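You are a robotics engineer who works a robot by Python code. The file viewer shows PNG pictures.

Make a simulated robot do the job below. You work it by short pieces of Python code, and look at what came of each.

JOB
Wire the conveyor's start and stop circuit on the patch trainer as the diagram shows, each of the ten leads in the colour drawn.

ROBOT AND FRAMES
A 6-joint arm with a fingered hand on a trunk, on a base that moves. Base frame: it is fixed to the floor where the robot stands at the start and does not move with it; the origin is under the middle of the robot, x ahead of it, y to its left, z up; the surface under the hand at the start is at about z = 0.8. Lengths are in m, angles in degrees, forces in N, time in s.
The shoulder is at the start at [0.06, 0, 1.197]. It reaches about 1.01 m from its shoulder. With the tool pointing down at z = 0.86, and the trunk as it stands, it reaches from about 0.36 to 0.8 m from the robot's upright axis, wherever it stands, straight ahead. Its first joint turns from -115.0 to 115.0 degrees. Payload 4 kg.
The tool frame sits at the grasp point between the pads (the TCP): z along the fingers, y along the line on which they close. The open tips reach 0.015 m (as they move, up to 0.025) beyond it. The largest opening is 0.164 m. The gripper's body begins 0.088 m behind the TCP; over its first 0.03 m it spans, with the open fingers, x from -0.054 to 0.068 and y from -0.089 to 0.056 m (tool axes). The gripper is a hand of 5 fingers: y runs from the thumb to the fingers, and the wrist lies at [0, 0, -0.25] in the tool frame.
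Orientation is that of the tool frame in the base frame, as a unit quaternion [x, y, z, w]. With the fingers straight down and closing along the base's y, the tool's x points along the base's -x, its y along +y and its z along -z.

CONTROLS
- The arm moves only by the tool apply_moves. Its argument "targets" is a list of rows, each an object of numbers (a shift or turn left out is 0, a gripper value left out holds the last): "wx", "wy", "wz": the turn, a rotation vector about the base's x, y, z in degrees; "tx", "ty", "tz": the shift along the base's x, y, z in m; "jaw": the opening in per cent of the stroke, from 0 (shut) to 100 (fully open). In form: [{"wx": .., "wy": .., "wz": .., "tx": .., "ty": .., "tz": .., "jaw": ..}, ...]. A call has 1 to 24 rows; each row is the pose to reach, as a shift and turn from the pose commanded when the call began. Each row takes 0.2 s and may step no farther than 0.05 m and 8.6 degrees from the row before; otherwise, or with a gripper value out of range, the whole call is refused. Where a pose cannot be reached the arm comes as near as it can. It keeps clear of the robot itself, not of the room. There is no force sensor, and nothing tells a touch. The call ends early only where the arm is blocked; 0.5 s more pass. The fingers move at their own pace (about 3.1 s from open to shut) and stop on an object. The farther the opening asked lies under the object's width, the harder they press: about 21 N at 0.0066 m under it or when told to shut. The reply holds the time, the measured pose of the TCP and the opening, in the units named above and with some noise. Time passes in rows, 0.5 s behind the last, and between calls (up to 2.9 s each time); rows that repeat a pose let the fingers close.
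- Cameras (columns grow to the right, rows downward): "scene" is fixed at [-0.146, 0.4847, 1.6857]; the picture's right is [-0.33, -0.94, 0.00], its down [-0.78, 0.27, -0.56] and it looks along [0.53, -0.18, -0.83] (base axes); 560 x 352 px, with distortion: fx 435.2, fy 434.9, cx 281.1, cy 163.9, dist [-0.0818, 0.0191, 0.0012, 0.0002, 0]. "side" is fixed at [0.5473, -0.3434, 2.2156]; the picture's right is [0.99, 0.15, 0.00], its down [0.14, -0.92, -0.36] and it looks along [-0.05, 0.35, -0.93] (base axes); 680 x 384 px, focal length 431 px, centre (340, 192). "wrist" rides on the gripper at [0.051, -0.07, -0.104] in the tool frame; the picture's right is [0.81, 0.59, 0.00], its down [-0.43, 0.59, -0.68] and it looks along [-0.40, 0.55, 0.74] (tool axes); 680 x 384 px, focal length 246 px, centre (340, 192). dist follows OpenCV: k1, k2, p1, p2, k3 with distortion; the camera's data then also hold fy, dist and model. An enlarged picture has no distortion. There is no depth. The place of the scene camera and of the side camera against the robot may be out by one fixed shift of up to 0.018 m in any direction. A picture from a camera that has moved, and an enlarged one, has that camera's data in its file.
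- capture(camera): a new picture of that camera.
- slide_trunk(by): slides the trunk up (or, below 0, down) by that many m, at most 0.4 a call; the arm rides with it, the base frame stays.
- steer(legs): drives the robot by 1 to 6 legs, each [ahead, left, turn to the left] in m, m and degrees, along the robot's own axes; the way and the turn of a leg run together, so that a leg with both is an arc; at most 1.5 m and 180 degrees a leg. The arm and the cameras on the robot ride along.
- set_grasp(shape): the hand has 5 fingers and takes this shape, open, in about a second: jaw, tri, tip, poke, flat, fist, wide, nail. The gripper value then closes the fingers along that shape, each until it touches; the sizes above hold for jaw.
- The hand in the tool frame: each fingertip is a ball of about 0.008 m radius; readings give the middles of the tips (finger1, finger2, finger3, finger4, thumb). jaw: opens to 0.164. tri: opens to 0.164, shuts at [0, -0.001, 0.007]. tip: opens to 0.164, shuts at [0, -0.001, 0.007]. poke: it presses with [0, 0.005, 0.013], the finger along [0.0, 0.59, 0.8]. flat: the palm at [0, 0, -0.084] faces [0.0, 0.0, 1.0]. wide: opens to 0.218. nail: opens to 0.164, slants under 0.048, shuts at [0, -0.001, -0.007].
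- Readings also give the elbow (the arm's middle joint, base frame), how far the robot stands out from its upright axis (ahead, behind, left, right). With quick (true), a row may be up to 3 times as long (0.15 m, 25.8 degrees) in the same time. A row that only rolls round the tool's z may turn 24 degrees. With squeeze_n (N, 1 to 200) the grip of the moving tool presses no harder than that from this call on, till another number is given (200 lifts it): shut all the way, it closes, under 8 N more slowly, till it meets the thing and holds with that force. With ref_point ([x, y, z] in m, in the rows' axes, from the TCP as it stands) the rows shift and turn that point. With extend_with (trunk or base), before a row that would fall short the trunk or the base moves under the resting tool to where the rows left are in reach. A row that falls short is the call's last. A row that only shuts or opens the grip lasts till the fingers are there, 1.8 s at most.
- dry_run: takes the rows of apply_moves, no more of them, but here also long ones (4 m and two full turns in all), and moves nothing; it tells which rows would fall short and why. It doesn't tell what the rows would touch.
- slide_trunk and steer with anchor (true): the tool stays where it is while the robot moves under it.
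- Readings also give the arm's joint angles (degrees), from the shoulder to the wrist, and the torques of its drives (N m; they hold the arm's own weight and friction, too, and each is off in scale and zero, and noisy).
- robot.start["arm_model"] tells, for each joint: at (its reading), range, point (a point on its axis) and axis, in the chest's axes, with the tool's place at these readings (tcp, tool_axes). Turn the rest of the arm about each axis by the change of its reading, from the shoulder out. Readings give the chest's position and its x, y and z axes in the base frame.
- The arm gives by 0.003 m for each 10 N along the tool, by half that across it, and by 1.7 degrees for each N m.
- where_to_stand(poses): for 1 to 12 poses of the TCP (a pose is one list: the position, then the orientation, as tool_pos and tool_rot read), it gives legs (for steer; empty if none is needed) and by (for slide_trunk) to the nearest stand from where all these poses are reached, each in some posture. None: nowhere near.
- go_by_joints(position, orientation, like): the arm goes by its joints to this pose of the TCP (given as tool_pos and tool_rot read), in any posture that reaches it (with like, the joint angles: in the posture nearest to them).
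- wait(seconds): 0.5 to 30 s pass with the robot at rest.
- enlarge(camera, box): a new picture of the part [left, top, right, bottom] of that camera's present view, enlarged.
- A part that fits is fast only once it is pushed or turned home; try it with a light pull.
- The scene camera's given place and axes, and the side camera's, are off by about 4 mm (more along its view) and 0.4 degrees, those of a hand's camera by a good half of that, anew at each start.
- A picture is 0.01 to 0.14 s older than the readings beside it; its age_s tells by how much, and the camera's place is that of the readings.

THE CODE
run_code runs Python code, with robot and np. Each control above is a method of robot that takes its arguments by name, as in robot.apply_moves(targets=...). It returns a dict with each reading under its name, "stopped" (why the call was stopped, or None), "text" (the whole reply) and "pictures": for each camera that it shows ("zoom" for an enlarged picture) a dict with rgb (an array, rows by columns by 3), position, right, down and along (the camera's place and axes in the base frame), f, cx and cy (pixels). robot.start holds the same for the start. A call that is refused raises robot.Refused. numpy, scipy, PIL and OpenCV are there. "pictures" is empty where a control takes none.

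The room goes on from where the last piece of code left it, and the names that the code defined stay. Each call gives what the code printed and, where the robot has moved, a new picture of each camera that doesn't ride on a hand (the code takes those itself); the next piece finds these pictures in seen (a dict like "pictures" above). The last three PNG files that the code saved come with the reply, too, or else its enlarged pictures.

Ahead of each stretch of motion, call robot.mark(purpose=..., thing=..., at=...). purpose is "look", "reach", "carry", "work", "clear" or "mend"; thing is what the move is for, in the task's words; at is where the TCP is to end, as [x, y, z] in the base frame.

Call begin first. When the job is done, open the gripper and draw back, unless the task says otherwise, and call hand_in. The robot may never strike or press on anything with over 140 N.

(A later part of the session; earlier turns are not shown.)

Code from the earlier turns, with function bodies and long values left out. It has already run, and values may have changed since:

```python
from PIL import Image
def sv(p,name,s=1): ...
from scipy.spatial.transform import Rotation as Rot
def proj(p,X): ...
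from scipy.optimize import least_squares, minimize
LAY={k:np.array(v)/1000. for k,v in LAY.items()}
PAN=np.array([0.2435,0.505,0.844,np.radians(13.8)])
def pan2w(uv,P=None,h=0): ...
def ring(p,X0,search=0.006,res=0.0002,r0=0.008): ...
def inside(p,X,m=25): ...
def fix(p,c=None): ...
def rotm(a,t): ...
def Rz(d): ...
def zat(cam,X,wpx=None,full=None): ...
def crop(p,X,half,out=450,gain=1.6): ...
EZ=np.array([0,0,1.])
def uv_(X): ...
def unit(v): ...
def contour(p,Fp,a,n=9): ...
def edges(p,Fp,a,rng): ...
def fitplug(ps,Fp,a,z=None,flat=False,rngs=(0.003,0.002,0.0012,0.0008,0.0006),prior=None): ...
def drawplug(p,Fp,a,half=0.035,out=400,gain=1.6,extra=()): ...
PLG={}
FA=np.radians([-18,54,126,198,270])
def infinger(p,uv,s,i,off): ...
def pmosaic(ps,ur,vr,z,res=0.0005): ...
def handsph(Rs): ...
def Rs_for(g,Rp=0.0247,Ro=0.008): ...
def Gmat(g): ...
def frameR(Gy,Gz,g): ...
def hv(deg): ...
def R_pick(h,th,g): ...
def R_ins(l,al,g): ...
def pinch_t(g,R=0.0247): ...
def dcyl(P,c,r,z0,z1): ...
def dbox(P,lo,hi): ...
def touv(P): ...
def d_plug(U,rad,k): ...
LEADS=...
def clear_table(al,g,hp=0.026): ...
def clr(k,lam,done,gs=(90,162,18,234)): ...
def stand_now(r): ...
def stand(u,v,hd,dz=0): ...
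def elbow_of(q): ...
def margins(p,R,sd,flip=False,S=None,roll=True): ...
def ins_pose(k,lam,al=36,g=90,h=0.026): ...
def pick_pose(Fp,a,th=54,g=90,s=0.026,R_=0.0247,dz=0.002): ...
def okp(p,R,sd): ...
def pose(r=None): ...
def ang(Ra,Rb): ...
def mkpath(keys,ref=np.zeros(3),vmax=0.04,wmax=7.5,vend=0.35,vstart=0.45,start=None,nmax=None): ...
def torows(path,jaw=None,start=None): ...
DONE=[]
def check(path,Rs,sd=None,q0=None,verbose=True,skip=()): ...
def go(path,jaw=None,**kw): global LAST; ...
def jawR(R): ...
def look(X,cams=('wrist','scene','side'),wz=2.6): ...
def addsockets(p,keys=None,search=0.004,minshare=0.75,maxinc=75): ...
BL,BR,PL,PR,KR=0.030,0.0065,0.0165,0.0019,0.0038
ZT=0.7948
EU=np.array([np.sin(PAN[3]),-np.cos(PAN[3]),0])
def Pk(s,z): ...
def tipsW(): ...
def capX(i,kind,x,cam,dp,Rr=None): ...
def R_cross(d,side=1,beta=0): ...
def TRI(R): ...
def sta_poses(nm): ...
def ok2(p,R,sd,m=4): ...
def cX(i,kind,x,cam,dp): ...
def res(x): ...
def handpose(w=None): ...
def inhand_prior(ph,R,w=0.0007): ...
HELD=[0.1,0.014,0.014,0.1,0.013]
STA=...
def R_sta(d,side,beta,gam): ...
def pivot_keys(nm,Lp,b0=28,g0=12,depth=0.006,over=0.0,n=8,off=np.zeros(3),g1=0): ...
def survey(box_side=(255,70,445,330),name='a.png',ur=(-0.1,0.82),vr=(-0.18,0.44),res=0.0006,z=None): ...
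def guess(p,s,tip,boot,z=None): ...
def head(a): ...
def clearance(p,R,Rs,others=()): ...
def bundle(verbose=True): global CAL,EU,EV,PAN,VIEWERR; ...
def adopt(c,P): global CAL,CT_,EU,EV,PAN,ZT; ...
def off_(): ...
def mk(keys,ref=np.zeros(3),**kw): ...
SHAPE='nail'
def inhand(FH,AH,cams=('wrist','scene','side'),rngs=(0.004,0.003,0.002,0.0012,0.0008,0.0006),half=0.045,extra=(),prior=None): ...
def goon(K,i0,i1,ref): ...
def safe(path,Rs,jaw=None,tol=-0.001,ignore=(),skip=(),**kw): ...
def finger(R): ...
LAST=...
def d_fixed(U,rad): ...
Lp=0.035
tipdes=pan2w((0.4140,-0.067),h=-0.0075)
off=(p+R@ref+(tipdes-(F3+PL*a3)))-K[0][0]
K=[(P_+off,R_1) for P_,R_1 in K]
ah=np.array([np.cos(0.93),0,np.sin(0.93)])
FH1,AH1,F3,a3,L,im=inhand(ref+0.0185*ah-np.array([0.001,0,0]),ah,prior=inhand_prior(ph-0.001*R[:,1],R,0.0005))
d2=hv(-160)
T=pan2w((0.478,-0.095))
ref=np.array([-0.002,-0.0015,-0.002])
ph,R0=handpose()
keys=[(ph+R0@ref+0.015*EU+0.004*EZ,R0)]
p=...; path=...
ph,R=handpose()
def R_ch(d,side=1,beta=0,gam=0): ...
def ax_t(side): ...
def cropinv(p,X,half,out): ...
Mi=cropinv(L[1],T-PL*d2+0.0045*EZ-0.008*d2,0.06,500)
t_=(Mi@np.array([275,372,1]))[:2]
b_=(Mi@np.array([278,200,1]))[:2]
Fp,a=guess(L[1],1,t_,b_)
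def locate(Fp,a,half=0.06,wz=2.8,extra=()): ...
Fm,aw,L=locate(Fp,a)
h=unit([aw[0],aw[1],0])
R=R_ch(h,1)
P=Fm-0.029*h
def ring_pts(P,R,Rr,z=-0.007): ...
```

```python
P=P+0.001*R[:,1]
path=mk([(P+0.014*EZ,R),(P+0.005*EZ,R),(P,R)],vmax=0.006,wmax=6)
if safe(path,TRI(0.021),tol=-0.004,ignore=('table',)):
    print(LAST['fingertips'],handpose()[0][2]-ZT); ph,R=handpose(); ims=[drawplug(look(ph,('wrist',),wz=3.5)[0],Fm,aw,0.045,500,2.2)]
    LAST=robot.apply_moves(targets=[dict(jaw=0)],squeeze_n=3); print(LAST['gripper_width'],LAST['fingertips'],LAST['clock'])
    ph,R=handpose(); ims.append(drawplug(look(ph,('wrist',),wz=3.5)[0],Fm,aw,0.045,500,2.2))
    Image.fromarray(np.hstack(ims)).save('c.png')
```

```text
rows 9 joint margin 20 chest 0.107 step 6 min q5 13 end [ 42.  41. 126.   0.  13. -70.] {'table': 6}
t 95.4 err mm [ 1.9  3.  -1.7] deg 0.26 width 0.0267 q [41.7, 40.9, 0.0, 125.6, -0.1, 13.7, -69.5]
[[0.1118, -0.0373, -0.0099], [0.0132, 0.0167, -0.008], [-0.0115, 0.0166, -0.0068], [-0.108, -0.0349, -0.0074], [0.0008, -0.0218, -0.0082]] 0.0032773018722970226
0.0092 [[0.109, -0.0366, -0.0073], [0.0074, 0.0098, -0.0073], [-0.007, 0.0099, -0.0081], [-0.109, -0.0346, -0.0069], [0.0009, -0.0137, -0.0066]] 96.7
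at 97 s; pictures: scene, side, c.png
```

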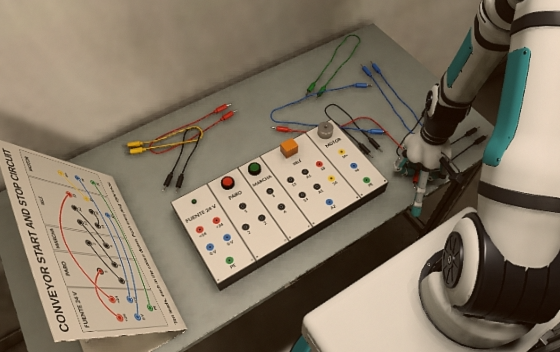

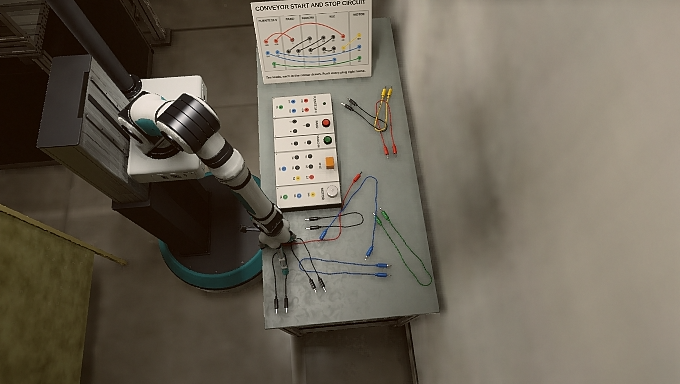

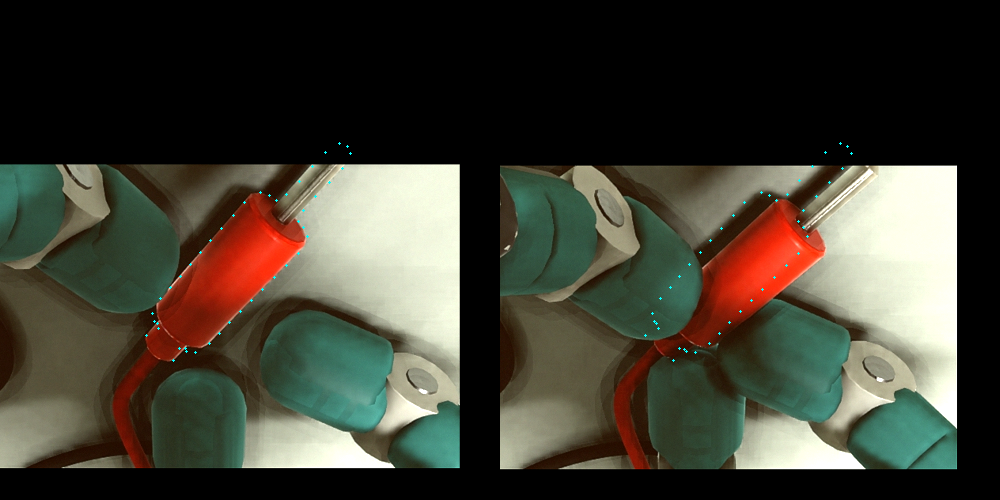

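```python
robot.mark(purpose='work',thing='red plug, turn upright at the panel corner',at=[float(x) for x in pan2w((0.42,-0.068),h=0.03)])
ph,R0=handpose(); R=R_sta(hv(-158),1,19,2)@Rz(12); Pq=pan2w((0.468,-0.052),h=0.008)
path=mk([(ph+0.02*EZ,R0),(Pq,R)],vmax=0.012,wmax=6)
safe(path,HELD,tol=-0.004,ignore=('table',)); print(LAST['fingertips'],LAST['gripper_width'])
ah=np.array([np.cos(0.17),-np.sin(0.17),0]); ph,R=handpose()
FH,AH,F3,a3,L,im=inhand(np.array([0.004,-0.002,-0.002])+0.024*ah,ah,prior=lambda F,a:np.array([(R[:,2]@(F-0.024*a-ph)+0.002)/0.001,(R[:,2]@a)/0.03])); Image.fromarray(im).save('c.png')
print('azimuth',np.degrees(np.arctan2(AH[1],AH[0])))
```

```text
rows 10 joint margin 9 chest 0.108 step 38 min q5 8 end [ 24.  31. 138. -98.  14.  62.] {'panel': 9, 'table': -1}
t 99.6 err mm [-0.3  0.2  0. ] deg 0.48 width 0.0091 q [25.2, 30.6, 0.0, 138.9, -101.4, 14.2, 64.4]
[[0.1023, -0.0335, -0.0019], [0.0074, 0.0098, -0.0073], [-0.007, 0.0099, -0.0081], [-0.1038, -0.0328, -0.0035], [0.0009, -0.0137, -0.0066]] 0.0091
front [28.7283 -5.8633 -2.5023] axis [ 0.9575 -0.2727 -0.0941] psi -6 (50, 61) tip [ 0.4285 -0.0712] -2.3 mm over the panel
azimuth -15.895924370923481
at 100 s; pictures: scene, side, c.png
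```

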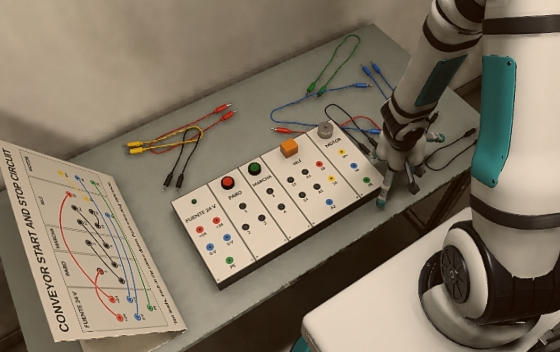

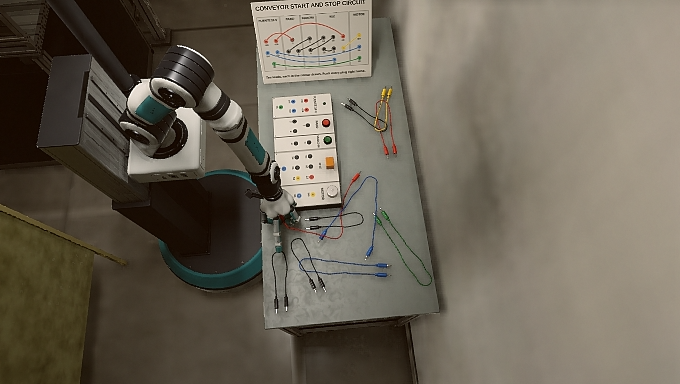

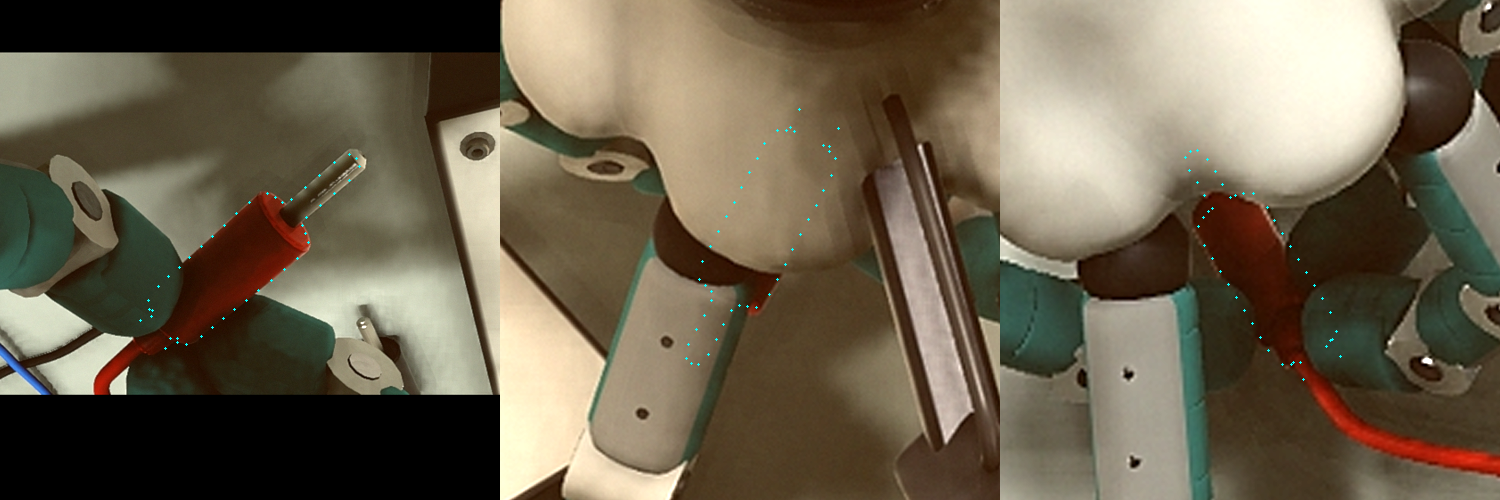

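```python
def flat_prior(ph,R,z=-0.002): return lambda F,a:np.array([(R[:,2]@(F-ph)-z)/0.0002,(R[:,2]@a)/0.004])
F3,a3,q=fitplug(L[:1],F3,a3,prior=flat_prior(ph,R)); FH,AH=R.T@(F3-ph),R.T@a3
az=np.degrees(np.arctan2(AH[1],AH[0])); print(FH*1000,az,q,uv_(F3+PL*a3),((F3+PL*a3)[2]-PAN[2])*1000)
Image.fromarray(np.hstack([drawplug(x,F3,a3,0.045,500,2.0) for x in L])).save('c.png')
# the pinch: where the plug's axis meets the line from thumb to front finger
def chordpt(FH,AH,side=1):
    ft=np.array(LAST['fingertips']); T_,F_=ft[4],ft[1 if side>0 else 2]
    t=np.linalg.solve(np.array([AH[:2],(F_-T_)[:2]]).T,FH[:2]-T_[:2]); return FH-t[0]*AH,t[0]
ref,s_=chordpt(FH,AH); print(ref*1000,s_)
def pivot2(nm,Lp,az,b0=20,phi=18,depth=0.007,n=19,psi=90,inset=0.009,gam=0):
    """az: the plug's azimuth from the hand's cross axis; phi: slant to the wall's normal at the start"""
    uv,dh,side=STA[nm]; d0=hv(dh); T=pan2w(uv,h=-depth)-0.002*d0; out=[]
    for t in np.linspace(0,psi/90,n):
        ph_=phi*np.clip((0.8-t)/0.55,0,1); d=Rz(side*ph_)@d0; sl=np.radians(b0+(90-b0)*t); b=b0*(1-t)
        ax=rotm(d,np.radians(side*gam*(1-t)))@(np.cos(sl)*d-np.sin(sl)*EZ)
        out.append((T-(Lp-0.002)*ax,R_sta(d,side,b,gam*(1-t))@Rz(side*az)))
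    return out
HELD=[0.104,0.013,0.013,0.104,0.013]
for phi in (12,18,24):
    K=pivot2('NR',s_+PL,abs(az),phi=phi); print(phi,[clearance(P_-R_1@ref,R_1,HELD) for P_,R_1 in K[::2]])
    pv=mkpath(K[1:],ref,vmax=0.004,wmax=3,start=(K[0][0]-K[0][1]@ref,K[0][1])); check(pv,HELD,q0=margins(*pv[0],stand_now(LAST))[0])
```

```text
[29.3275 -5.6202 -1.9779] -12.658459861766207 (34, 35) [ 0.4281 -0.0701  0.8363] -4.478874258400212
[ 4.6668 -0.0814 -1.9846] 0.025274994784352026
12 [{'panel': (0, 0), 'table': (5, 0)}, {'panel': (1, 0), 'table': (13, 0)}, {'panel': (2, 0)}, {'panel': (1, 0)}, {'panel': (-1, 0)}, {'panel': (0, 0)}, {'panel': (4, 0)}, {'panel': (9, 0)}, {'panel': (13, 0)}, {'panel': (17, 0)}]
rows 14 joint margin 8 chest 0.111 step 12 min q5 12 end [ 29.  26. 137.   0.  17. -17.] {'panel': -1, 'table': 8}
18 [{'panel': (5, 0), 'table': (5, 0)}, {'panel': (6, 0), 'table': (13, 0)}, {'panel': (7, 0)}, {'panel': (6, 0)}, {'panel': (3, 0)}, {'panel': (2, 0)}, {'panel': (5, 0)}, {'panel': (9, 0)}, {'panel': (13, 0)}, {'panel': (17, 0)}]
rows 15 joint margin 7 chest 0.111 step 12 min q5 11 end [ 29.  26. 137.   0.  17. -17.] {'panel': 2, 'table': 7}
24 [{'panel': (9, 0), 'table': (5, 0)}, {'panel': (11, 0), 'table': (13, 0)}, {'panel': (12, 0)}, {'panel': (11, 0)}, {'panel': (7, 0)}, {'panel': (5, 0)}, {'panel': (5, 0)}, {'panel': (9, 0)}, {'panel': (13, 0)}, {'panel': (17, 0)}]
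rows 16 joint margin 7 chest 0.111 step 14 min q5 10 end [ 29.  26. 137.   0.  17. -17.] {'panel': 5, 'table': 8}
at 100 s; pictures: c.png
```

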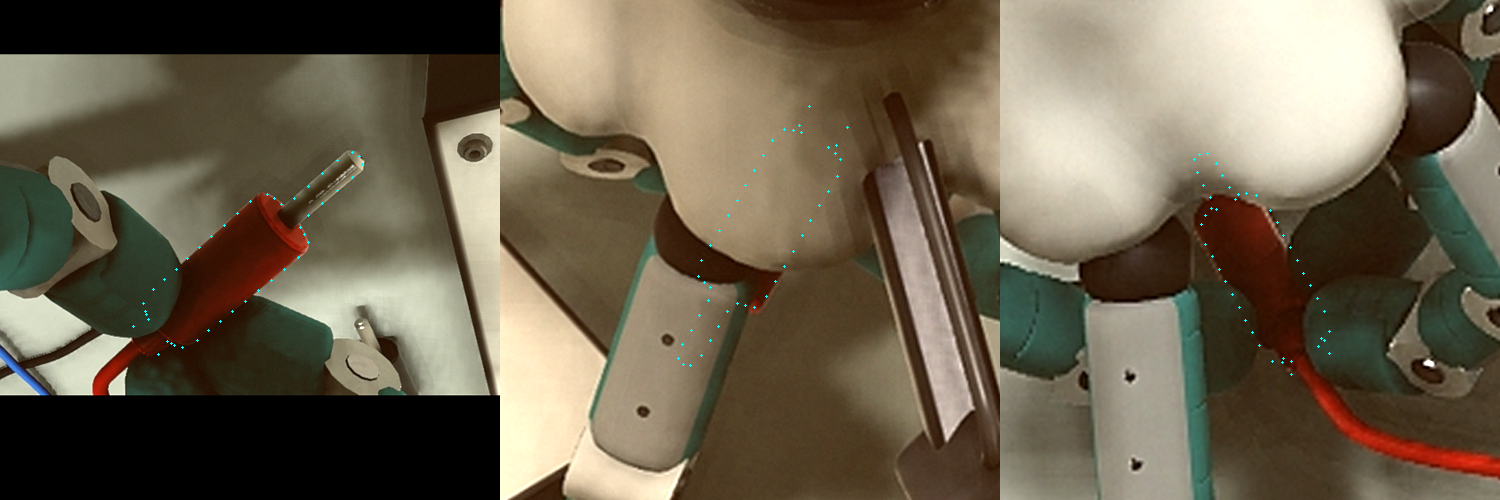

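```python
def visible(q,X,S):
    """is the ray from the camera to X free of the hand's spheres S (world)"""
    c=q['position']; d=X-c; D=np.linalg.norm(d); d/=D; t=np.clip((S[:,:3]-c)@d,0.0,D)
    return (np.linalg.norm(S[:,:3]-c-t[:,None]*d,axis=1)-S[:,3]).min()>0.0
def register(full=None,nmax=7,verbose=True,Rs=None):
    """the wrist camera's shift and turn against the panel, from the free sockets it sees"""
    full=robot.capture(camera='wrist')['pictures']['wrist'] if full is None else full
    q=fix(full); ph,R=handpose(full); S=handsph(Rs or HELD)[:45]; S=np.c_[S[:,:3]@R.T+ph,S[:,3]]
    c=[k for k in LAY if k not in DONE and inside(q,pan2w(LAY[k]),10) and visible(q,pan2w(LAY[k]),S)]
    c.sort(key=lambda k:np.linalg.norm(pan2w(LAY[k])-q['position'])); obs=[]; zs=[]
    for k in c:
        if len(obs)>=nmax: break
        X=pan2w(LAY[k]); z=[x for x in zs if inside(fix(x),X,60)]
        if not z: z=[zat('wrist',X,190,full)]; zs+=z
        try: o=ring(fix(z[0]),X,0.005)
        except Exception: o=None
        if o and o[2]>0.6 and abs(o[3]-0.008)<0.0006: obs.append((k,z[0],o[0]))
    if not obs:
        if verbose: print('no sockets seen')
        return np.zeros(6),obs
    def res(x):
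        out=[]
        for k,z,uv in obs:
            qq=shifted(z,x); X=pan2w(LAY[k]); out+=list((proj(qq,X)-uv)*((X-qq['position'])@qq['along'])/z['f']/0.0001)
        return np.r_[out,x[:3]/0.0015,x[3:]/0.002]
    f=least_squares(res,np.zeros(6),x_scale=1e-3,loss='soft_l1')
    if verbose: print('wrist tied to',[o[0] for o in obs],'shift',np.round(f.x[:3]*1000,1),np.round(np.degrees(f.x[3:]),2),'rms %.1f'%np.sqrt(np.mean(f.fun[:-6]**2)))
    return f.x,obs
def shifted(p,x):
    q=dict(fix(p)); q['position']=q['position']+x[:3]; M=Rot.from_rotvec(x[3:]).as_matrix()
    for k in ('right','down','along'): q[k]=M@q[k]
    return q
x6,obs=register()
Ls=[shifted(L[0],x6),L[2]]; ph2=ph+x6[:3]
for z0 in (-0.002,-0.004,-0.006,-0.008):
    F4,a4,q=fitplug(Ls[:1],F3+x6[:3],a3,prior=flat_prior(ph2,R,z0)); print(z0,R.T@(F4-ph2)*1000,uv_(F4+PL*a4),((F4+PL*a4)[2]-PAN[2])*1000)
    ims=([] if z0==-0.002 else ims)+[drawplug(L[2],F4,a4,0.03,400,2.5)]
Image.fromarray(np.hstack(ims)).save('c.png')
```

```text
no sockets seen
-0.002 [29.3344 -5.6179 -1.9764] [ 0.4281 -0.0701  0.8363] -4.482441622087663
-0.004 [29.2132 -5.1245 -1.073 ] [ 0.4284 -0.0695  0.8355] -5.276576049429771
-0.006 [29.2117 -5.1059 -1.0533] [ 0.4284 -0.0695  0.8355] -5.295000685385354
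-0.008 [29.2006 -5.0735 -0.9894] [ 0.4284 -0.0694  0.8355] -5.350450218045255
at 100 s; pictures: c.png
```

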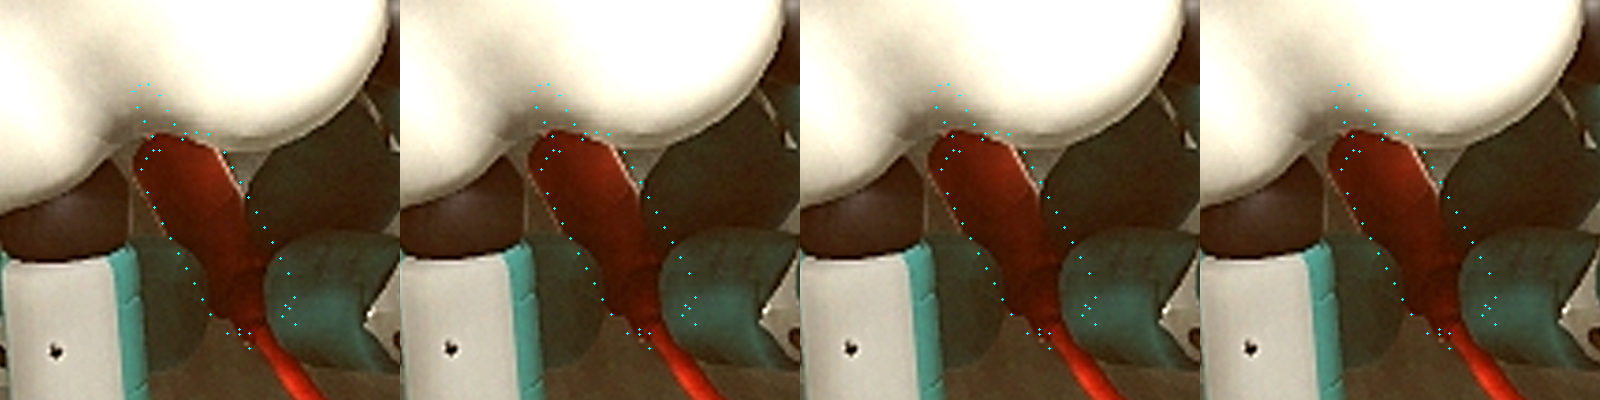

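```python
def fitplug(ps,Fp,a,z=None,flat=False,rngs=(0.003,0.002,0.0012,0.0008,0.0006),prior=None,wts=None):
    ps=[fix(p) for p in ps]; Fp=np.array(Fp,float); a=unit(a); wts=wts or [1]*len(ps)
    for rng in rngs:
        E=[edges(p,Fp,a,rng) for p in ps]
        b1=unit(np.cross(a,[0.3,0.1,1] if abs(a[2])<0.8 else [1,0,0])); b2=np.cross(a,b1); ne=sum(int(e[2].sum()) for e in E)
        def res(x):
            F2=Fp+x[:3]; a2=unit(a+(x[3]*b1+x[4]*b2)/0.03); out=[]
            for p,(e,n,ok,sc),w in zip(ps,E,wts):
                r_=(((proj(p,contour(p,F2,a2)[0])-e)*n).sum(1)/sc)[ok]/max(rng/4,0.0002); out.append(w*np.sign(r_)*np.sqrt(np.log1p(r_**2)))
            out.append(x/0.01)
            if z is not None: out.append([(F2[2]-z)/0.00005])
            if flat: out.append([a2[2]/0.002])
            if prior: out.append(prior(F2,a2))
            return np.concatenate(out)
        f=least_squares(res,np.zeros(5),x_scale=1e-3,max_nfev=20)
        Fp=Fp+f.x[:3]; a=unit(a+(f.x[3]*b1+f.x[4]*b2)/0.03)
    return Fp,a,(int((np.abs(f.fun[:ne])<1.1).sum()),ne)
p,R=pose(); K=pivot2('NR',s_+PL,12.5,phi=19); tipdes=pan2w((0.414,-0.0665),h=-0.009)
off=(p+R@ref+(tipdes-(F3+PL*a3)))-K[0][0]; K=[(P_+off,R_1) for P_,R_1 in K]
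go(mkpath(K[:10],ref,vmax=0.004,wmax=3)); print(LAST['fingertips'],LAST['gripper_width'])
ah=Rz(-14)@np.array([np.cos(0.76),0,np.sin(0.76)]); ph,R=handpose()
def pinch_prior(ph,R,ref,s_,w=0.0015): return lambda F,a:(R.T@(F-s_*a-ph)-ref)/w
FH1,AH1,F3,a3,L,im=inhand(ref+s_*ah,ah,prior=pinch_prior(ph,R,ref,s_)); print('pinch',(FH1-s_*AH1)*1000); Image.fromarray(im).save('c.png')
```

```text
t 102.5 err mm [-1.9 -1.3 -0.2] deg 0.24 width 0.0003 q [25.7, 27.0, 0.0, 137.7, -40.9, 12.4, 15.9]
[[0.1086, -0.0347, -0.0063], [0.0068, 0.0044, -0.0059], [-0.0063, 0.0066, -0.0061], [-0.1088, -0.0353, -0.0062], [0.0005, -0.0055, -0.007]] 0.0003
front [24.6231 -2.4725 18.6753] axis [ 0.6575 -0.0324  0.7528] psi 49 (18, 24) tip [ 0.4118 -0.0592] -14.1 mm over the panel
pinch [ 8.0054 -1.6543 -0.3512]
at 102 s; pictures: scene, side, c.png
```

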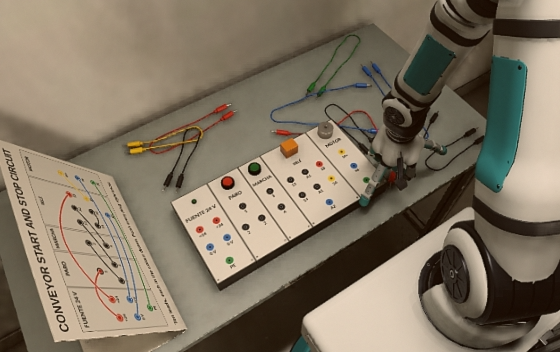

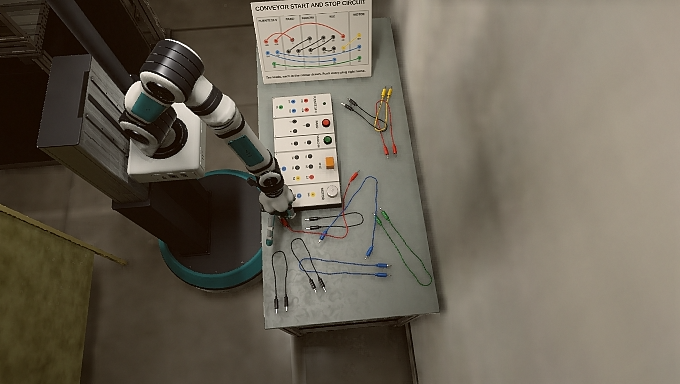

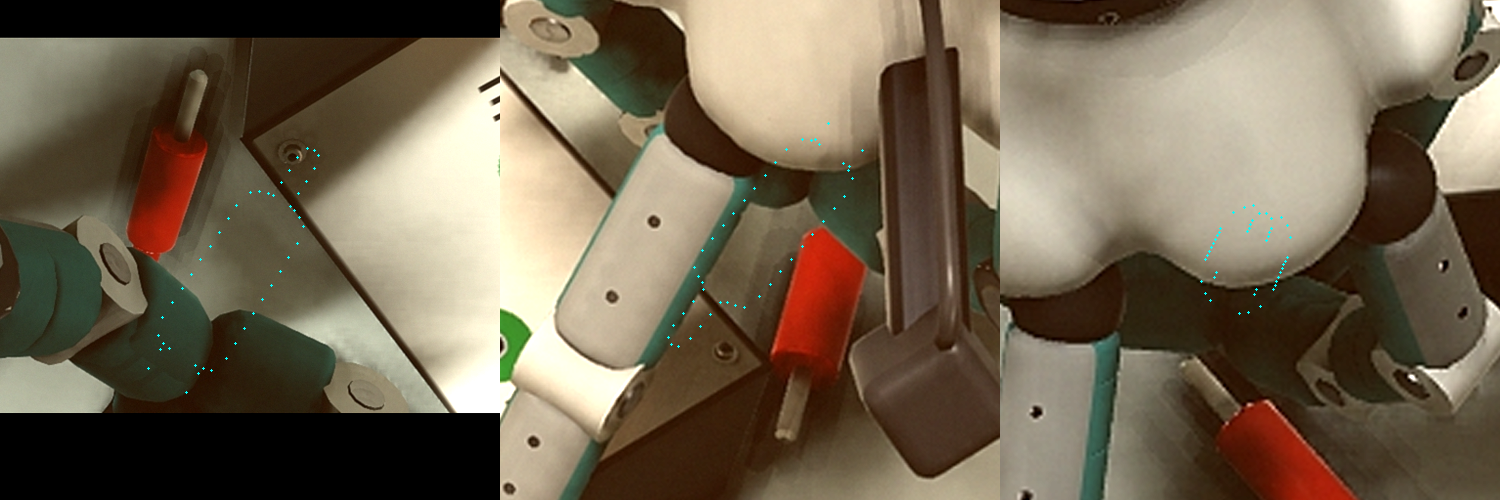

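```python
Mi=cropinv(L[1],F3-0.008*a3,0.045,500)
Fp,a=guess(L[1],1,(Mi@np.array([285,440,1]))[:2],(Mi@np.array([335,235,1]))[:2])
Fm,aw,L=locate(Fp,a); h=unit([aw[0],aw[1],0])
Image.fromarray(np.hstack([drawplug(q,Fm,aw,0.07,520,2.0) for q in L])).save('c.png')
for side in (1,-1):
  for dy in (-10,0,10,20):
    R=R_cross(Rz(dy)@h,side); P=Fm-0.018*h; P[2]=ZT+0.004; print(side,dy,clearance(P,R,TRI(0.02)))
```

```text
plug [ 0.4417 -0.068 ] heading -143 (29, 33) (56, 67) wrist-fixed mm [ 3.5 -0.8 -0. ]
1 -10 {'panel': (-16, 13), 'table': (1, 9)}
1 0 {'panel': (-20, 13), 'table': (1, 9)}
1 10 {'panel': (-21, 13), 'table': (1, 9)}
1 20 {'panel': (-21, 13), 'table': (1, 9)}
-1 -10 {'panel': (-15, 28), 'table': (1, 9)}
-1 0 {'panel': (-6, 41), 'table': (1, 9)}
-1 10 {'panel': (-14, 41), 'table': (1, 9)}
-1 20 {'panel': (-14, 41), 'table': (1, 9)}
at 102 s; pictures: c.png
```

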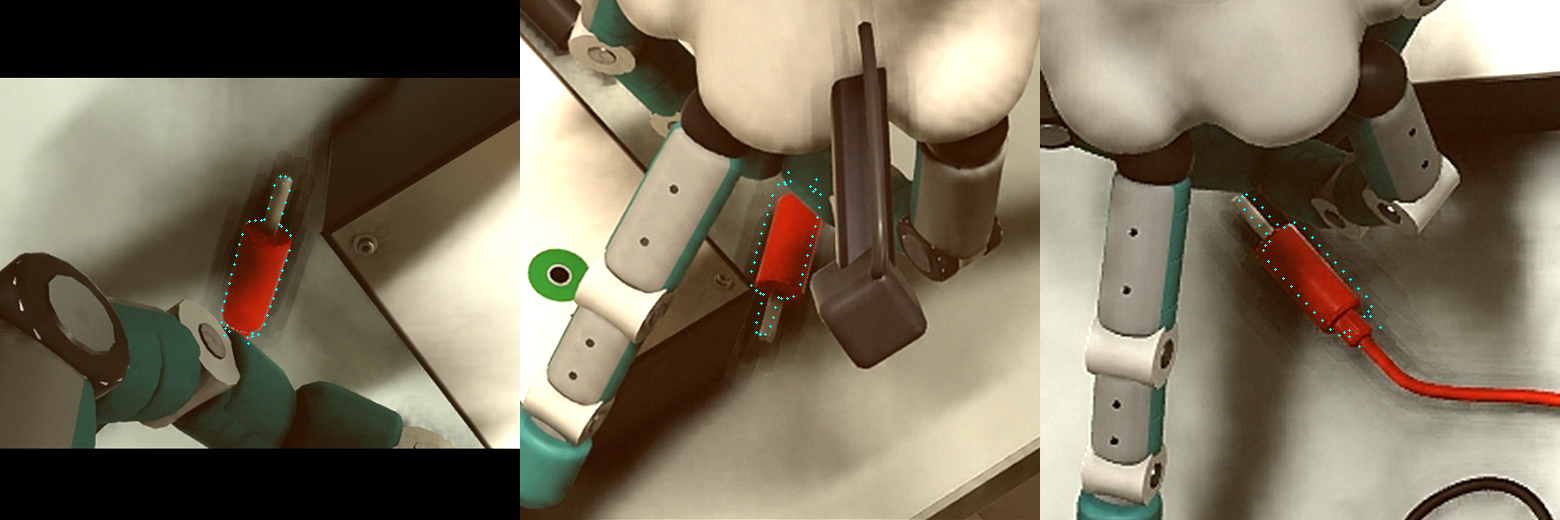

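```python
import inspect, time
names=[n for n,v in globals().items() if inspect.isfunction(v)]
print(names)
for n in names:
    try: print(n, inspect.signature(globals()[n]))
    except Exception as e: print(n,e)
print(LAST.keys())
for k,v in LAST.items():
    if k not in('pictures','text'): print(k,v)
survey()
```

```text
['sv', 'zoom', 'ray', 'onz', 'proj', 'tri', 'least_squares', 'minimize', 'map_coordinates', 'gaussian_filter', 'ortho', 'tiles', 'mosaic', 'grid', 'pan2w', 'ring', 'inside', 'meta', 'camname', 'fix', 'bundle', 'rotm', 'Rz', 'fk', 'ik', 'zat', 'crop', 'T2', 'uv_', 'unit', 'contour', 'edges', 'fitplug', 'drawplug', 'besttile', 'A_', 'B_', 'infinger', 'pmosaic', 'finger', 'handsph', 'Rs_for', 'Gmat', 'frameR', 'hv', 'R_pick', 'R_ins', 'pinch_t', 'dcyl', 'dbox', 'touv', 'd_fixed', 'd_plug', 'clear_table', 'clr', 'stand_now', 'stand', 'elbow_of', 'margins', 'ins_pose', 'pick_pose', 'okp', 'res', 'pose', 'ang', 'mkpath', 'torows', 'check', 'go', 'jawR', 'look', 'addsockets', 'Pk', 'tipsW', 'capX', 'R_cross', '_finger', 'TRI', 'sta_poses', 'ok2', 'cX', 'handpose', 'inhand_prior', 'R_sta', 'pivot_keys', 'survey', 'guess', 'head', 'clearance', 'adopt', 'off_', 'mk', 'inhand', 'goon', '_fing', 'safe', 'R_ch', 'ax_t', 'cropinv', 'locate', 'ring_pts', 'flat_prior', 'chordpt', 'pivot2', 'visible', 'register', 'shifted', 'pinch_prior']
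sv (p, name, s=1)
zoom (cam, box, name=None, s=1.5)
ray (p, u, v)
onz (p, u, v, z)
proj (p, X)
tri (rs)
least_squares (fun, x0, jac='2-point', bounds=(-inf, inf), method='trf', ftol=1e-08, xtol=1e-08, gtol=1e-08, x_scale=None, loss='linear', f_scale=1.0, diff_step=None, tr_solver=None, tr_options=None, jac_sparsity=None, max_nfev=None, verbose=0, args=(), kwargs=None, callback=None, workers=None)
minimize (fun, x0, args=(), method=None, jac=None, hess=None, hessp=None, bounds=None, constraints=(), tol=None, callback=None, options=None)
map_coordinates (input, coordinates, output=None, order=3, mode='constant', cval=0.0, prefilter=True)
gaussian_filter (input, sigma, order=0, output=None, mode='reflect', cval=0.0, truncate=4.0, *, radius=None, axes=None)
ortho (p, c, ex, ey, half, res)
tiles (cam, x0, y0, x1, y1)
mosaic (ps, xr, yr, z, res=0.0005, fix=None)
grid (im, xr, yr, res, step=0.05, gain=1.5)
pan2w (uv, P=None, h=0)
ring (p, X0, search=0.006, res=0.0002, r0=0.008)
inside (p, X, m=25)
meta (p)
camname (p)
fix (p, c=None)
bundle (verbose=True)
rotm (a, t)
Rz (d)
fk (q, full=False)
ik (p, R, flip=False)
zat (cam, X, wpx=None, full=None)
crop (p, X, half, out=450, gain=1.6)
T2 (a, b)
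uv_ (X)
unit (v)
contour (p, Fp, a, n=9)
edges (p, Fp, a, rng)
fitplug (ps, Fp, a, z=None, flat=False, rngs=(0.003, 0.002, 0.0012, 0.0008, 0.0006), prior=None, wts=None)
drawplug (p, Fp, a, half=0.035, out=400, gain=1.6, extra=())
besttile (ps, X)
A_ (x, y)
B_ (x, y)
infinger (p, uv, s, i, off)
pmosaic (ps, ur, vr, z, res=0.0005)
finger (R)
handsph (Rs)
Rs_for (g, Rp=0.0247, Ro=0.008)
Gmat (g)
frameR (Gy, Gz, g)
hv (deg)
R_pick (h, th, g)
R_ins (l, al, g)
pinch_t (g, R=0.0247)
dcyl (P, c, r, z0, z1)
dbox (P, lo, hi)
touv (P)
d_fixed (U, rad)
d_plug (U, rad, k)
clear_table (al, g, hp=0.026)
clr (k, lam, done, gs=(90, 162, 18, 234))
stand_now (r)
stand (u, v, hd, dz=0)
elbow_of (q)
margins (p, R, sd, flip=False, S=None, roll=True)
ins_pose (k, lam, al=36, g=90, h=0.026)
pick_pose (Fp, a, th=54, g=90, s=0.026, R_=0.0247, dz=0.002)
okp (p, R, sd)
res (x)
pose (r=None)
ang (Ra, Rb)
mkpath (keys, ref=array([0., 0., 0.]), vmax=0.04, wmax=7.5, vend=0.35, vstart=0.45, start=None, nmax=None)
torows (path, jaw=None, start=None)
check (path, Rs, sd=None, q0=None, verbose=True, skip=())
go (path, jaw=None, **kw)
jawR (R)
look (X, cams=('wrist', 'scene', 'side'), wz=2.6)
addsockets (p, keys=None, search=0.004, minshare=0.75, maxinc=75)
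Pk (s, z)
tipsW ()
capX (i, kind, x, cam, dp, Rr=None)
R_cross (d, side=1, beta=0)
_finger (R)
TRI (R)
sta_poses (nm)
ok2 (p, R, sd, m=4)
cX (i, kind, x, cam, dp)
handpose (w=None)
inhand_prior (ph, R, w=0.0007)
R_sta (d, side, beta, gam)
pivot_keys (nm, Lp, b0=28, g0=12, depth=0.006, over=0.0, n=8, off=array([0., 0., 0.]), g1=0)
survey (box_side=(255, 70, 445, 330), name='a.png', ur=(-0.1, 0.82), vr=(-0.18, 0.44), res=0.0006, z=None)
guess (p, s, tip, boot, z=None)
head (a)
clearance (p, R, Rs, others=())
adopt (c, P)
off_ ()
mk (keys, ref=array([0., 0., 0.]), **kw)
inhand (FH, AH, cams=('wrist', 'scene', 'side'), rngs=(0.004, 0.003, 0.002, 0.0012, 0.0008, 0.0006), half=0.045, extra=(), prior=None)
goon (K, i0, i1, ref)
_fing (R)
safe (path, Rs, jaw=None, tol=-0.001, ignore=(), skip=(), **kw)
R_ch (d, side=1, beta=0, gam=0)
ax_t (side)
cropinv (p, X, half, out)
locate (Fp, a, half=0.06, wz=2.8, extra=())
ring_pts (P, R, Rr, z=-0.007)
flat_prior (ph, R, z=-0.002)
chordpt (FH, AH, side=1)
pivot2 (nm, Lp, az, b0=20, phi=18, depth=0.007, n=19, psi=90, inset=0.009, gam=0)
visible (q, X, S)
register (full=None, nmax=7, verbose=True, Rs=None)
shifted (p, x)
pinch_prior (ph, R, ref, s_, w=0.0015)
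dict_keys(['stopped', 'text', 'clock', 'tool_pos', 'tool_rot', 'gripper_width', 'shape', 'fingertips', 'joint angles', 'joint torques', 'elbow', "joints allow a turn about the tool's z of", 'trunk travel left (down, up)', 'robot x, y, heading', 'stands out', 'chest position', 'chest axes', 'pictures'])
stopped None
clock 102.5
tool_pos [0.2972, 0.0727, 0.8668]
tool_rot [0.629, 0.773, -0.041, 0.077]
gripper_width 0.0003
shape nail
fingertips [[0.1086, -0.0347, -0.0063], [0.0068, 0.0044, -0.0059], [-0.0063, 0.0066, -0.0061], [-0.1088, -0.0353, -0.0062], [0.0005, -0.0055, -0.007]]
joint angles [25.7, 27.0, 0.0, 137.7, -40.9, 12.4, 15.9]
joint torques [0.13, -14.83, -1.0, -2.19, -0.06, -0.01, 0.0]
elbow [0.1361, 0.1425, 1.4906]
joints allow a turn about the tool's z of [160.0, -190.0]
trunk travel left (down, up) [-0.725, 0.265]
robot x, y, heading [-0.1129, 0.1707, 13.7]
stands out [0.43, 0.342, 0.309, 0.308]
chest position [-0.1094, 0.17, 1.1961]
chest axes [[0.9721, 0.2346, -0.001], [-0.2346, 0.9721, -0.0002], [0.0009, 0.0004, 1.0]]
at 102 s; pictures: a.png
```

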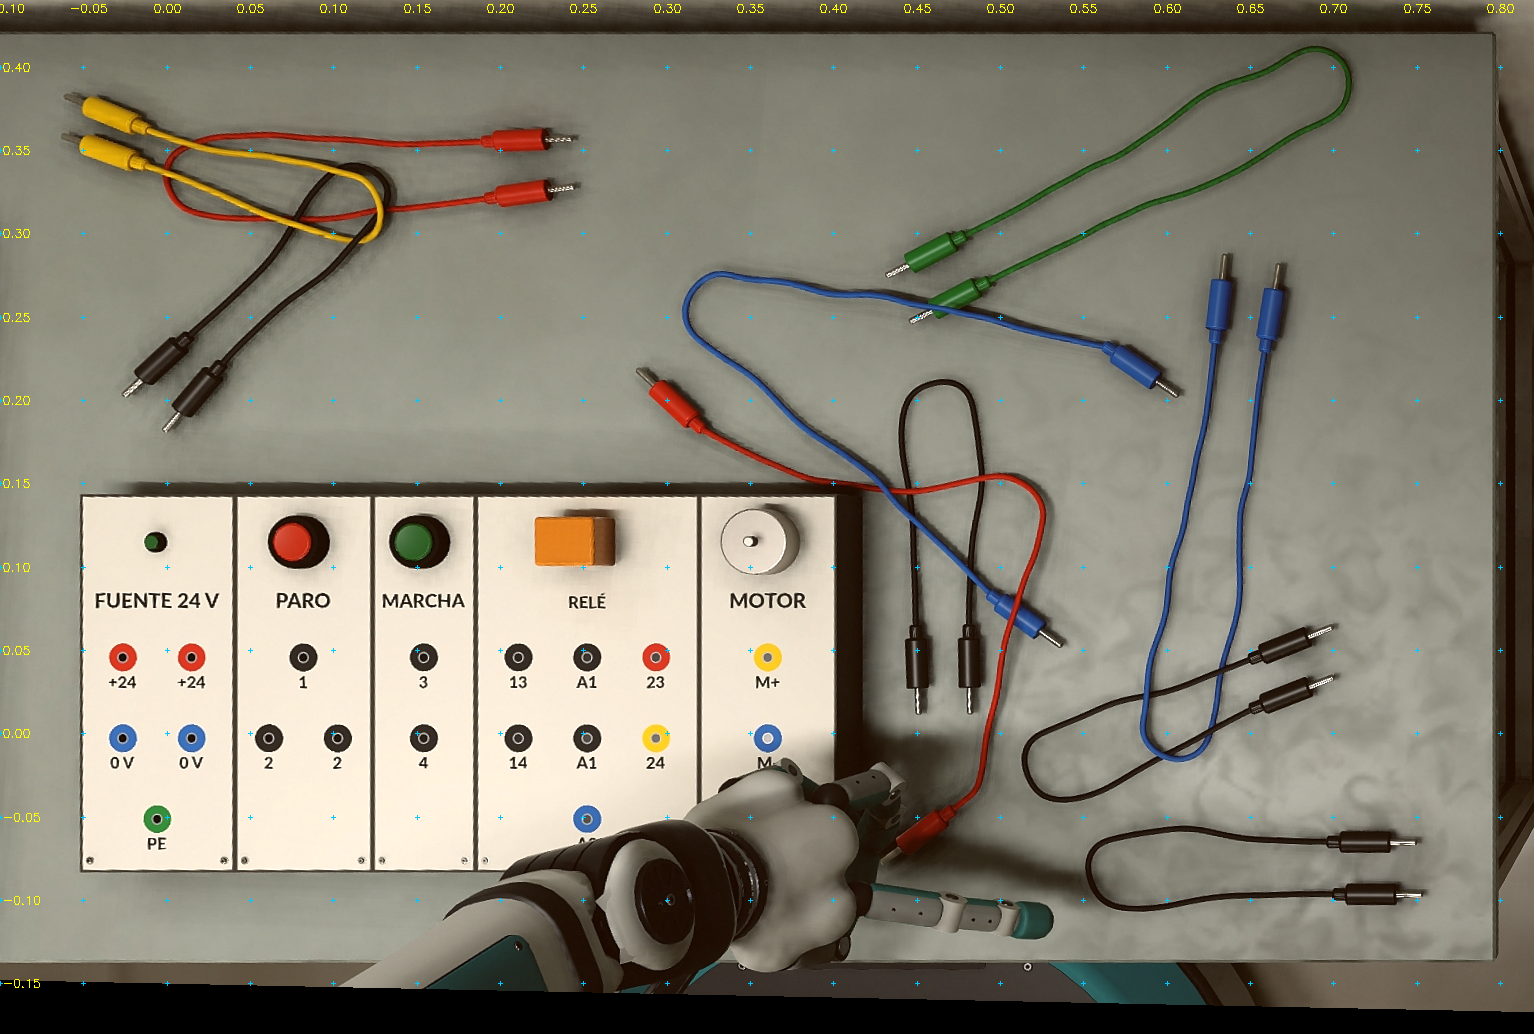

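```python
print(STA)
print(LAY)
print(LEADS)
print(PLG)
print(SHAPE if 'SHAPE' in globals() else None)
print(HELD)
print(TRI(0.01))
print(robot.start.keys())
print(robot.start['arm_model'])
print(robot.start['text'][:3000])
```

```text
{'NR': ((0.415, -0.0675), 180, 1), 'FL': ((-0.015, 0.142), -90, -1), 'NL': ((-0.015, -0.078), 90, 1), 'FRr': ((0.416, 0.132), 180, -1), 'FLl': ((-0.025, 0.132), 0, 1), 'NRn': ((0.406, -0.078), 90, -1)}
{'+24l': array([0.    , 0.0471]), '+24r': array([0.0401, 0.0471]), '0Vl': array([0., 0.]), '0Vr': array([0.0401, 0.    ]), 'PEf': array([ 0.0201, -0.0471]), '1': array([0.1051, 0.0471]), '2l': array([0.0852, 0.    ]), '2r': array([0.1253, 0.    ]), '3': array([0.1754, 0.0471]), '4': array([0.1754, 0.    ]), '13': array([0.2306, 0.0471]), 'A1u': array([0.2706, 0.0471]), '23': array([0.3108, 0.0471]), '14': array([0.2306, 0.    ]), 'A1l': array([0.2706, 0.    ]), '24': array([0.3108, 0.    ]), 'A2': array([ 0.2706, -0.0471]), 'M+': array([0.3759, 0.0471]), 'M-': array([0.3759, 0.    ]), 'PEm': array([ 0.3759, -0.0471])}
{'R1': ('+24l', '1'), 'R2': ('+24r', '23'), 'K1': ('2l', '3'), 'K2': ('2r', '13'), 'K3': ('4', 'A1u'), 'K4': ('14', 'A1l'), 'Y': ('24', 'M+'), 'B1': ('0Vl', 'A2'), 'B2': ('0Vr', 'M-'), 'G': ('PEf', 'PEm')}
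{'G1': (array([0.6299, 0.1497, 0.8005]), array([-0.6507,  0.7593,  0.0001])), 'G2': (array([0.6065, 0.1295, 0.8004]), array([-0.6516,  0.7586,  0.0002])), 'Ba1': (array([0.5589, 0.0074, 0.8   ]), array([-0.098 , -0.9952, -0.0008])), 'Ba2': (array([0.5273, 0.0093, 0.7999]), array([-0.1396, -0.9902, -0.001 ])), 'Bb1': (array([ 0.6646, -0.0345,  0.7998]), array([0.9917, 0.1287, 0.0002])), 'Bb2': (array([ 0.6672, -0.0668,  0.7995]), array([0.997 , 0.0779, 0.0001])), 'Kb1': (array([0.3838, 0.0842, 0.8008]), array([-0.9623, -0.2719,  0.0003])), 'Kb2': (array([0.3915, 0.054 , 0.8005]), array([-0.9669, -0.2552,  0.0001])), 'Kc1': (array([ 0.4729, -0.1418,  0.7996]), array([ 0.557 , -0.8305,  0.    ])), 'Kc2': (array([ 0.4467, -0.1588,  0.7995]), array([ 0.5476, -0.8368,  0.0004])), 'Kd1': (array([ 0.3625, -0.2164,  0.8003]), array([ 0.2401, -0.9707, -0.0001])), 'Kd2': (array([ 0.3324, -0.2239,  0.8001]), array([ 0.2413, -0.9705, -0.0004])), 'Y1': (array([0.604 , 0.6499, 0.8003]), array([0.1522, 0.9884, 0.0005])), 'Y2': (array([0.5812, 0.6461, 0.8005]), array([0.1035, 0.9946, 0.0001])), 'Ra1': (array([0.6502, 0.3798, 0.8001]), array([ 0.2824, -0.9593, -0.0004])), 'Ra2': (array([0.621 , 0.3711, 0.8   ]), array([ 0.3776, -0.926 , -0.0002])), 'Rb1': (array([0.5668, 0.395 , 0.8036]), array([-0.4331,  0.9013,  0.0001])), 'Rb2': (array([0.2551, 0.0678, 0.8001]), array([-0.936 ,  0.352 ,  0.0004])), 'Ka1': (array([0.4538, 0.5795, 0.8007]), array([-0.8301,  0.5577,  0.0001])), 'Ka2': (array([0.4399, 0.5527, 0.8005]), array([-0.8915,  0.453 ,  0.0001]))}
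nail
[0.104, 0.013, 0.013, 0.104, 0.013]
[0.116, 0.01, 0.01, 0.116, 0.01]
dict_keys(['stopped', 'text', 'clock', 'tool_pos', 'tool_rot', 'gripper_width', 'shape', 'fingertips', 'joint angles', 'joint torques', 'elbow', 'trunk travel left (down, up)', 'robot x, y, heading', 'stands out', 'chest position', 'chest axes', 'pictures', 'arm_model'])
{'at': [-22.96, 13.63, 0.0, 114.71, 0.02, 51.65, -67.06], 'range': [[-112.0, 112.0], [-18.0, 155.0], [0.0, 0.0], [2.0, 147.0], [-164.0, 164.0], [-81.0, 81.0], [-172.0, 172.0]], 'point': [[0.0588, -0.0016, -0.0996], [0.0587, -0.0017, 0.0004], [0.0816, 0.0079, 0.1033], [0.1698, 0.045, 0.3342], [0.2855, 0.0941, 0.2847], [0.4842, 0.1784, 0.1146], [0.4843, 0.1785, 0.0446]], 'axis': [[0.0011, 0.0014, -1.0], [-0.3901, 0.9208, 0.0009], [0.0, 0.0, 0.0], [-0.3901, 0.9208, 0.0009], [0.7229, 0.3068, -0.6191], [-0.3899, 0.9209, 0.0012], [0.0012, 0.0018, -1.0]], 'slides': [False, False, False, False, False, False, False], 'tcp': [0.4845, 0.1788, -0.1355], 'tool_axes': [[-1.0, 0.0, -0.0012], [0.0, 1.0, 0.0018], [0.0012, 0.0018, -1.0]]}
clock: 0.0
tool_pos: [0.4872, 0.1824, 1.0596]
tool_rot: [0.0, 1.0, -0.001, -0.001]
gripper_width: 0.1639
shape: jaw
fingertips: [[0.0843, -0.028, 0.0074], [0.0533, 0.0731, 0.0074], [-0.0529, 0.0729, 0.0068], [-0.0849, -0.0277, 0.0064], [-0.0003, -0.0889, 0.006]]
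joint angles: [-23.0, 13.6, 0.0, 114.7, 0.0, 51.6, -67.1]
joint torques: [-0.11, -16.18, -0.75, -6.68, 0.0, -0.07, 0.08]
elbow: [0.1695, 0.0492, 1.5317]
trunk travel left (down, up): [-0.725, 0.265]
robot x, y, heading: [0.0003, -0.002, -0.2]
stands out: [0.583, 0.308, 0.308, 0.308]
chest position: [0.0019, 0.0022, 1.1968]
chest axes: [[1.0, 0.0, -0.0011], [0.0, 1.0, -0.0014], [0.0011, 0.0014, 1.0]]
at 102 s; pictures: none, as the robot has not moved
```

```python
print(np.degrees(FA))
p,R=pose()
L=look(p,wz=1.5)
Image.fromarray(np.hstack([crop(x,p,0.09,600)[0] for x in L])).save('a.png')
sv(robot.capture(camera='scene')['pictures']['scene'],'b.png',2)
```

```text
[-18.  54. 126. 198. 270.]
at 102 s; pictures: a.png, b.png
```

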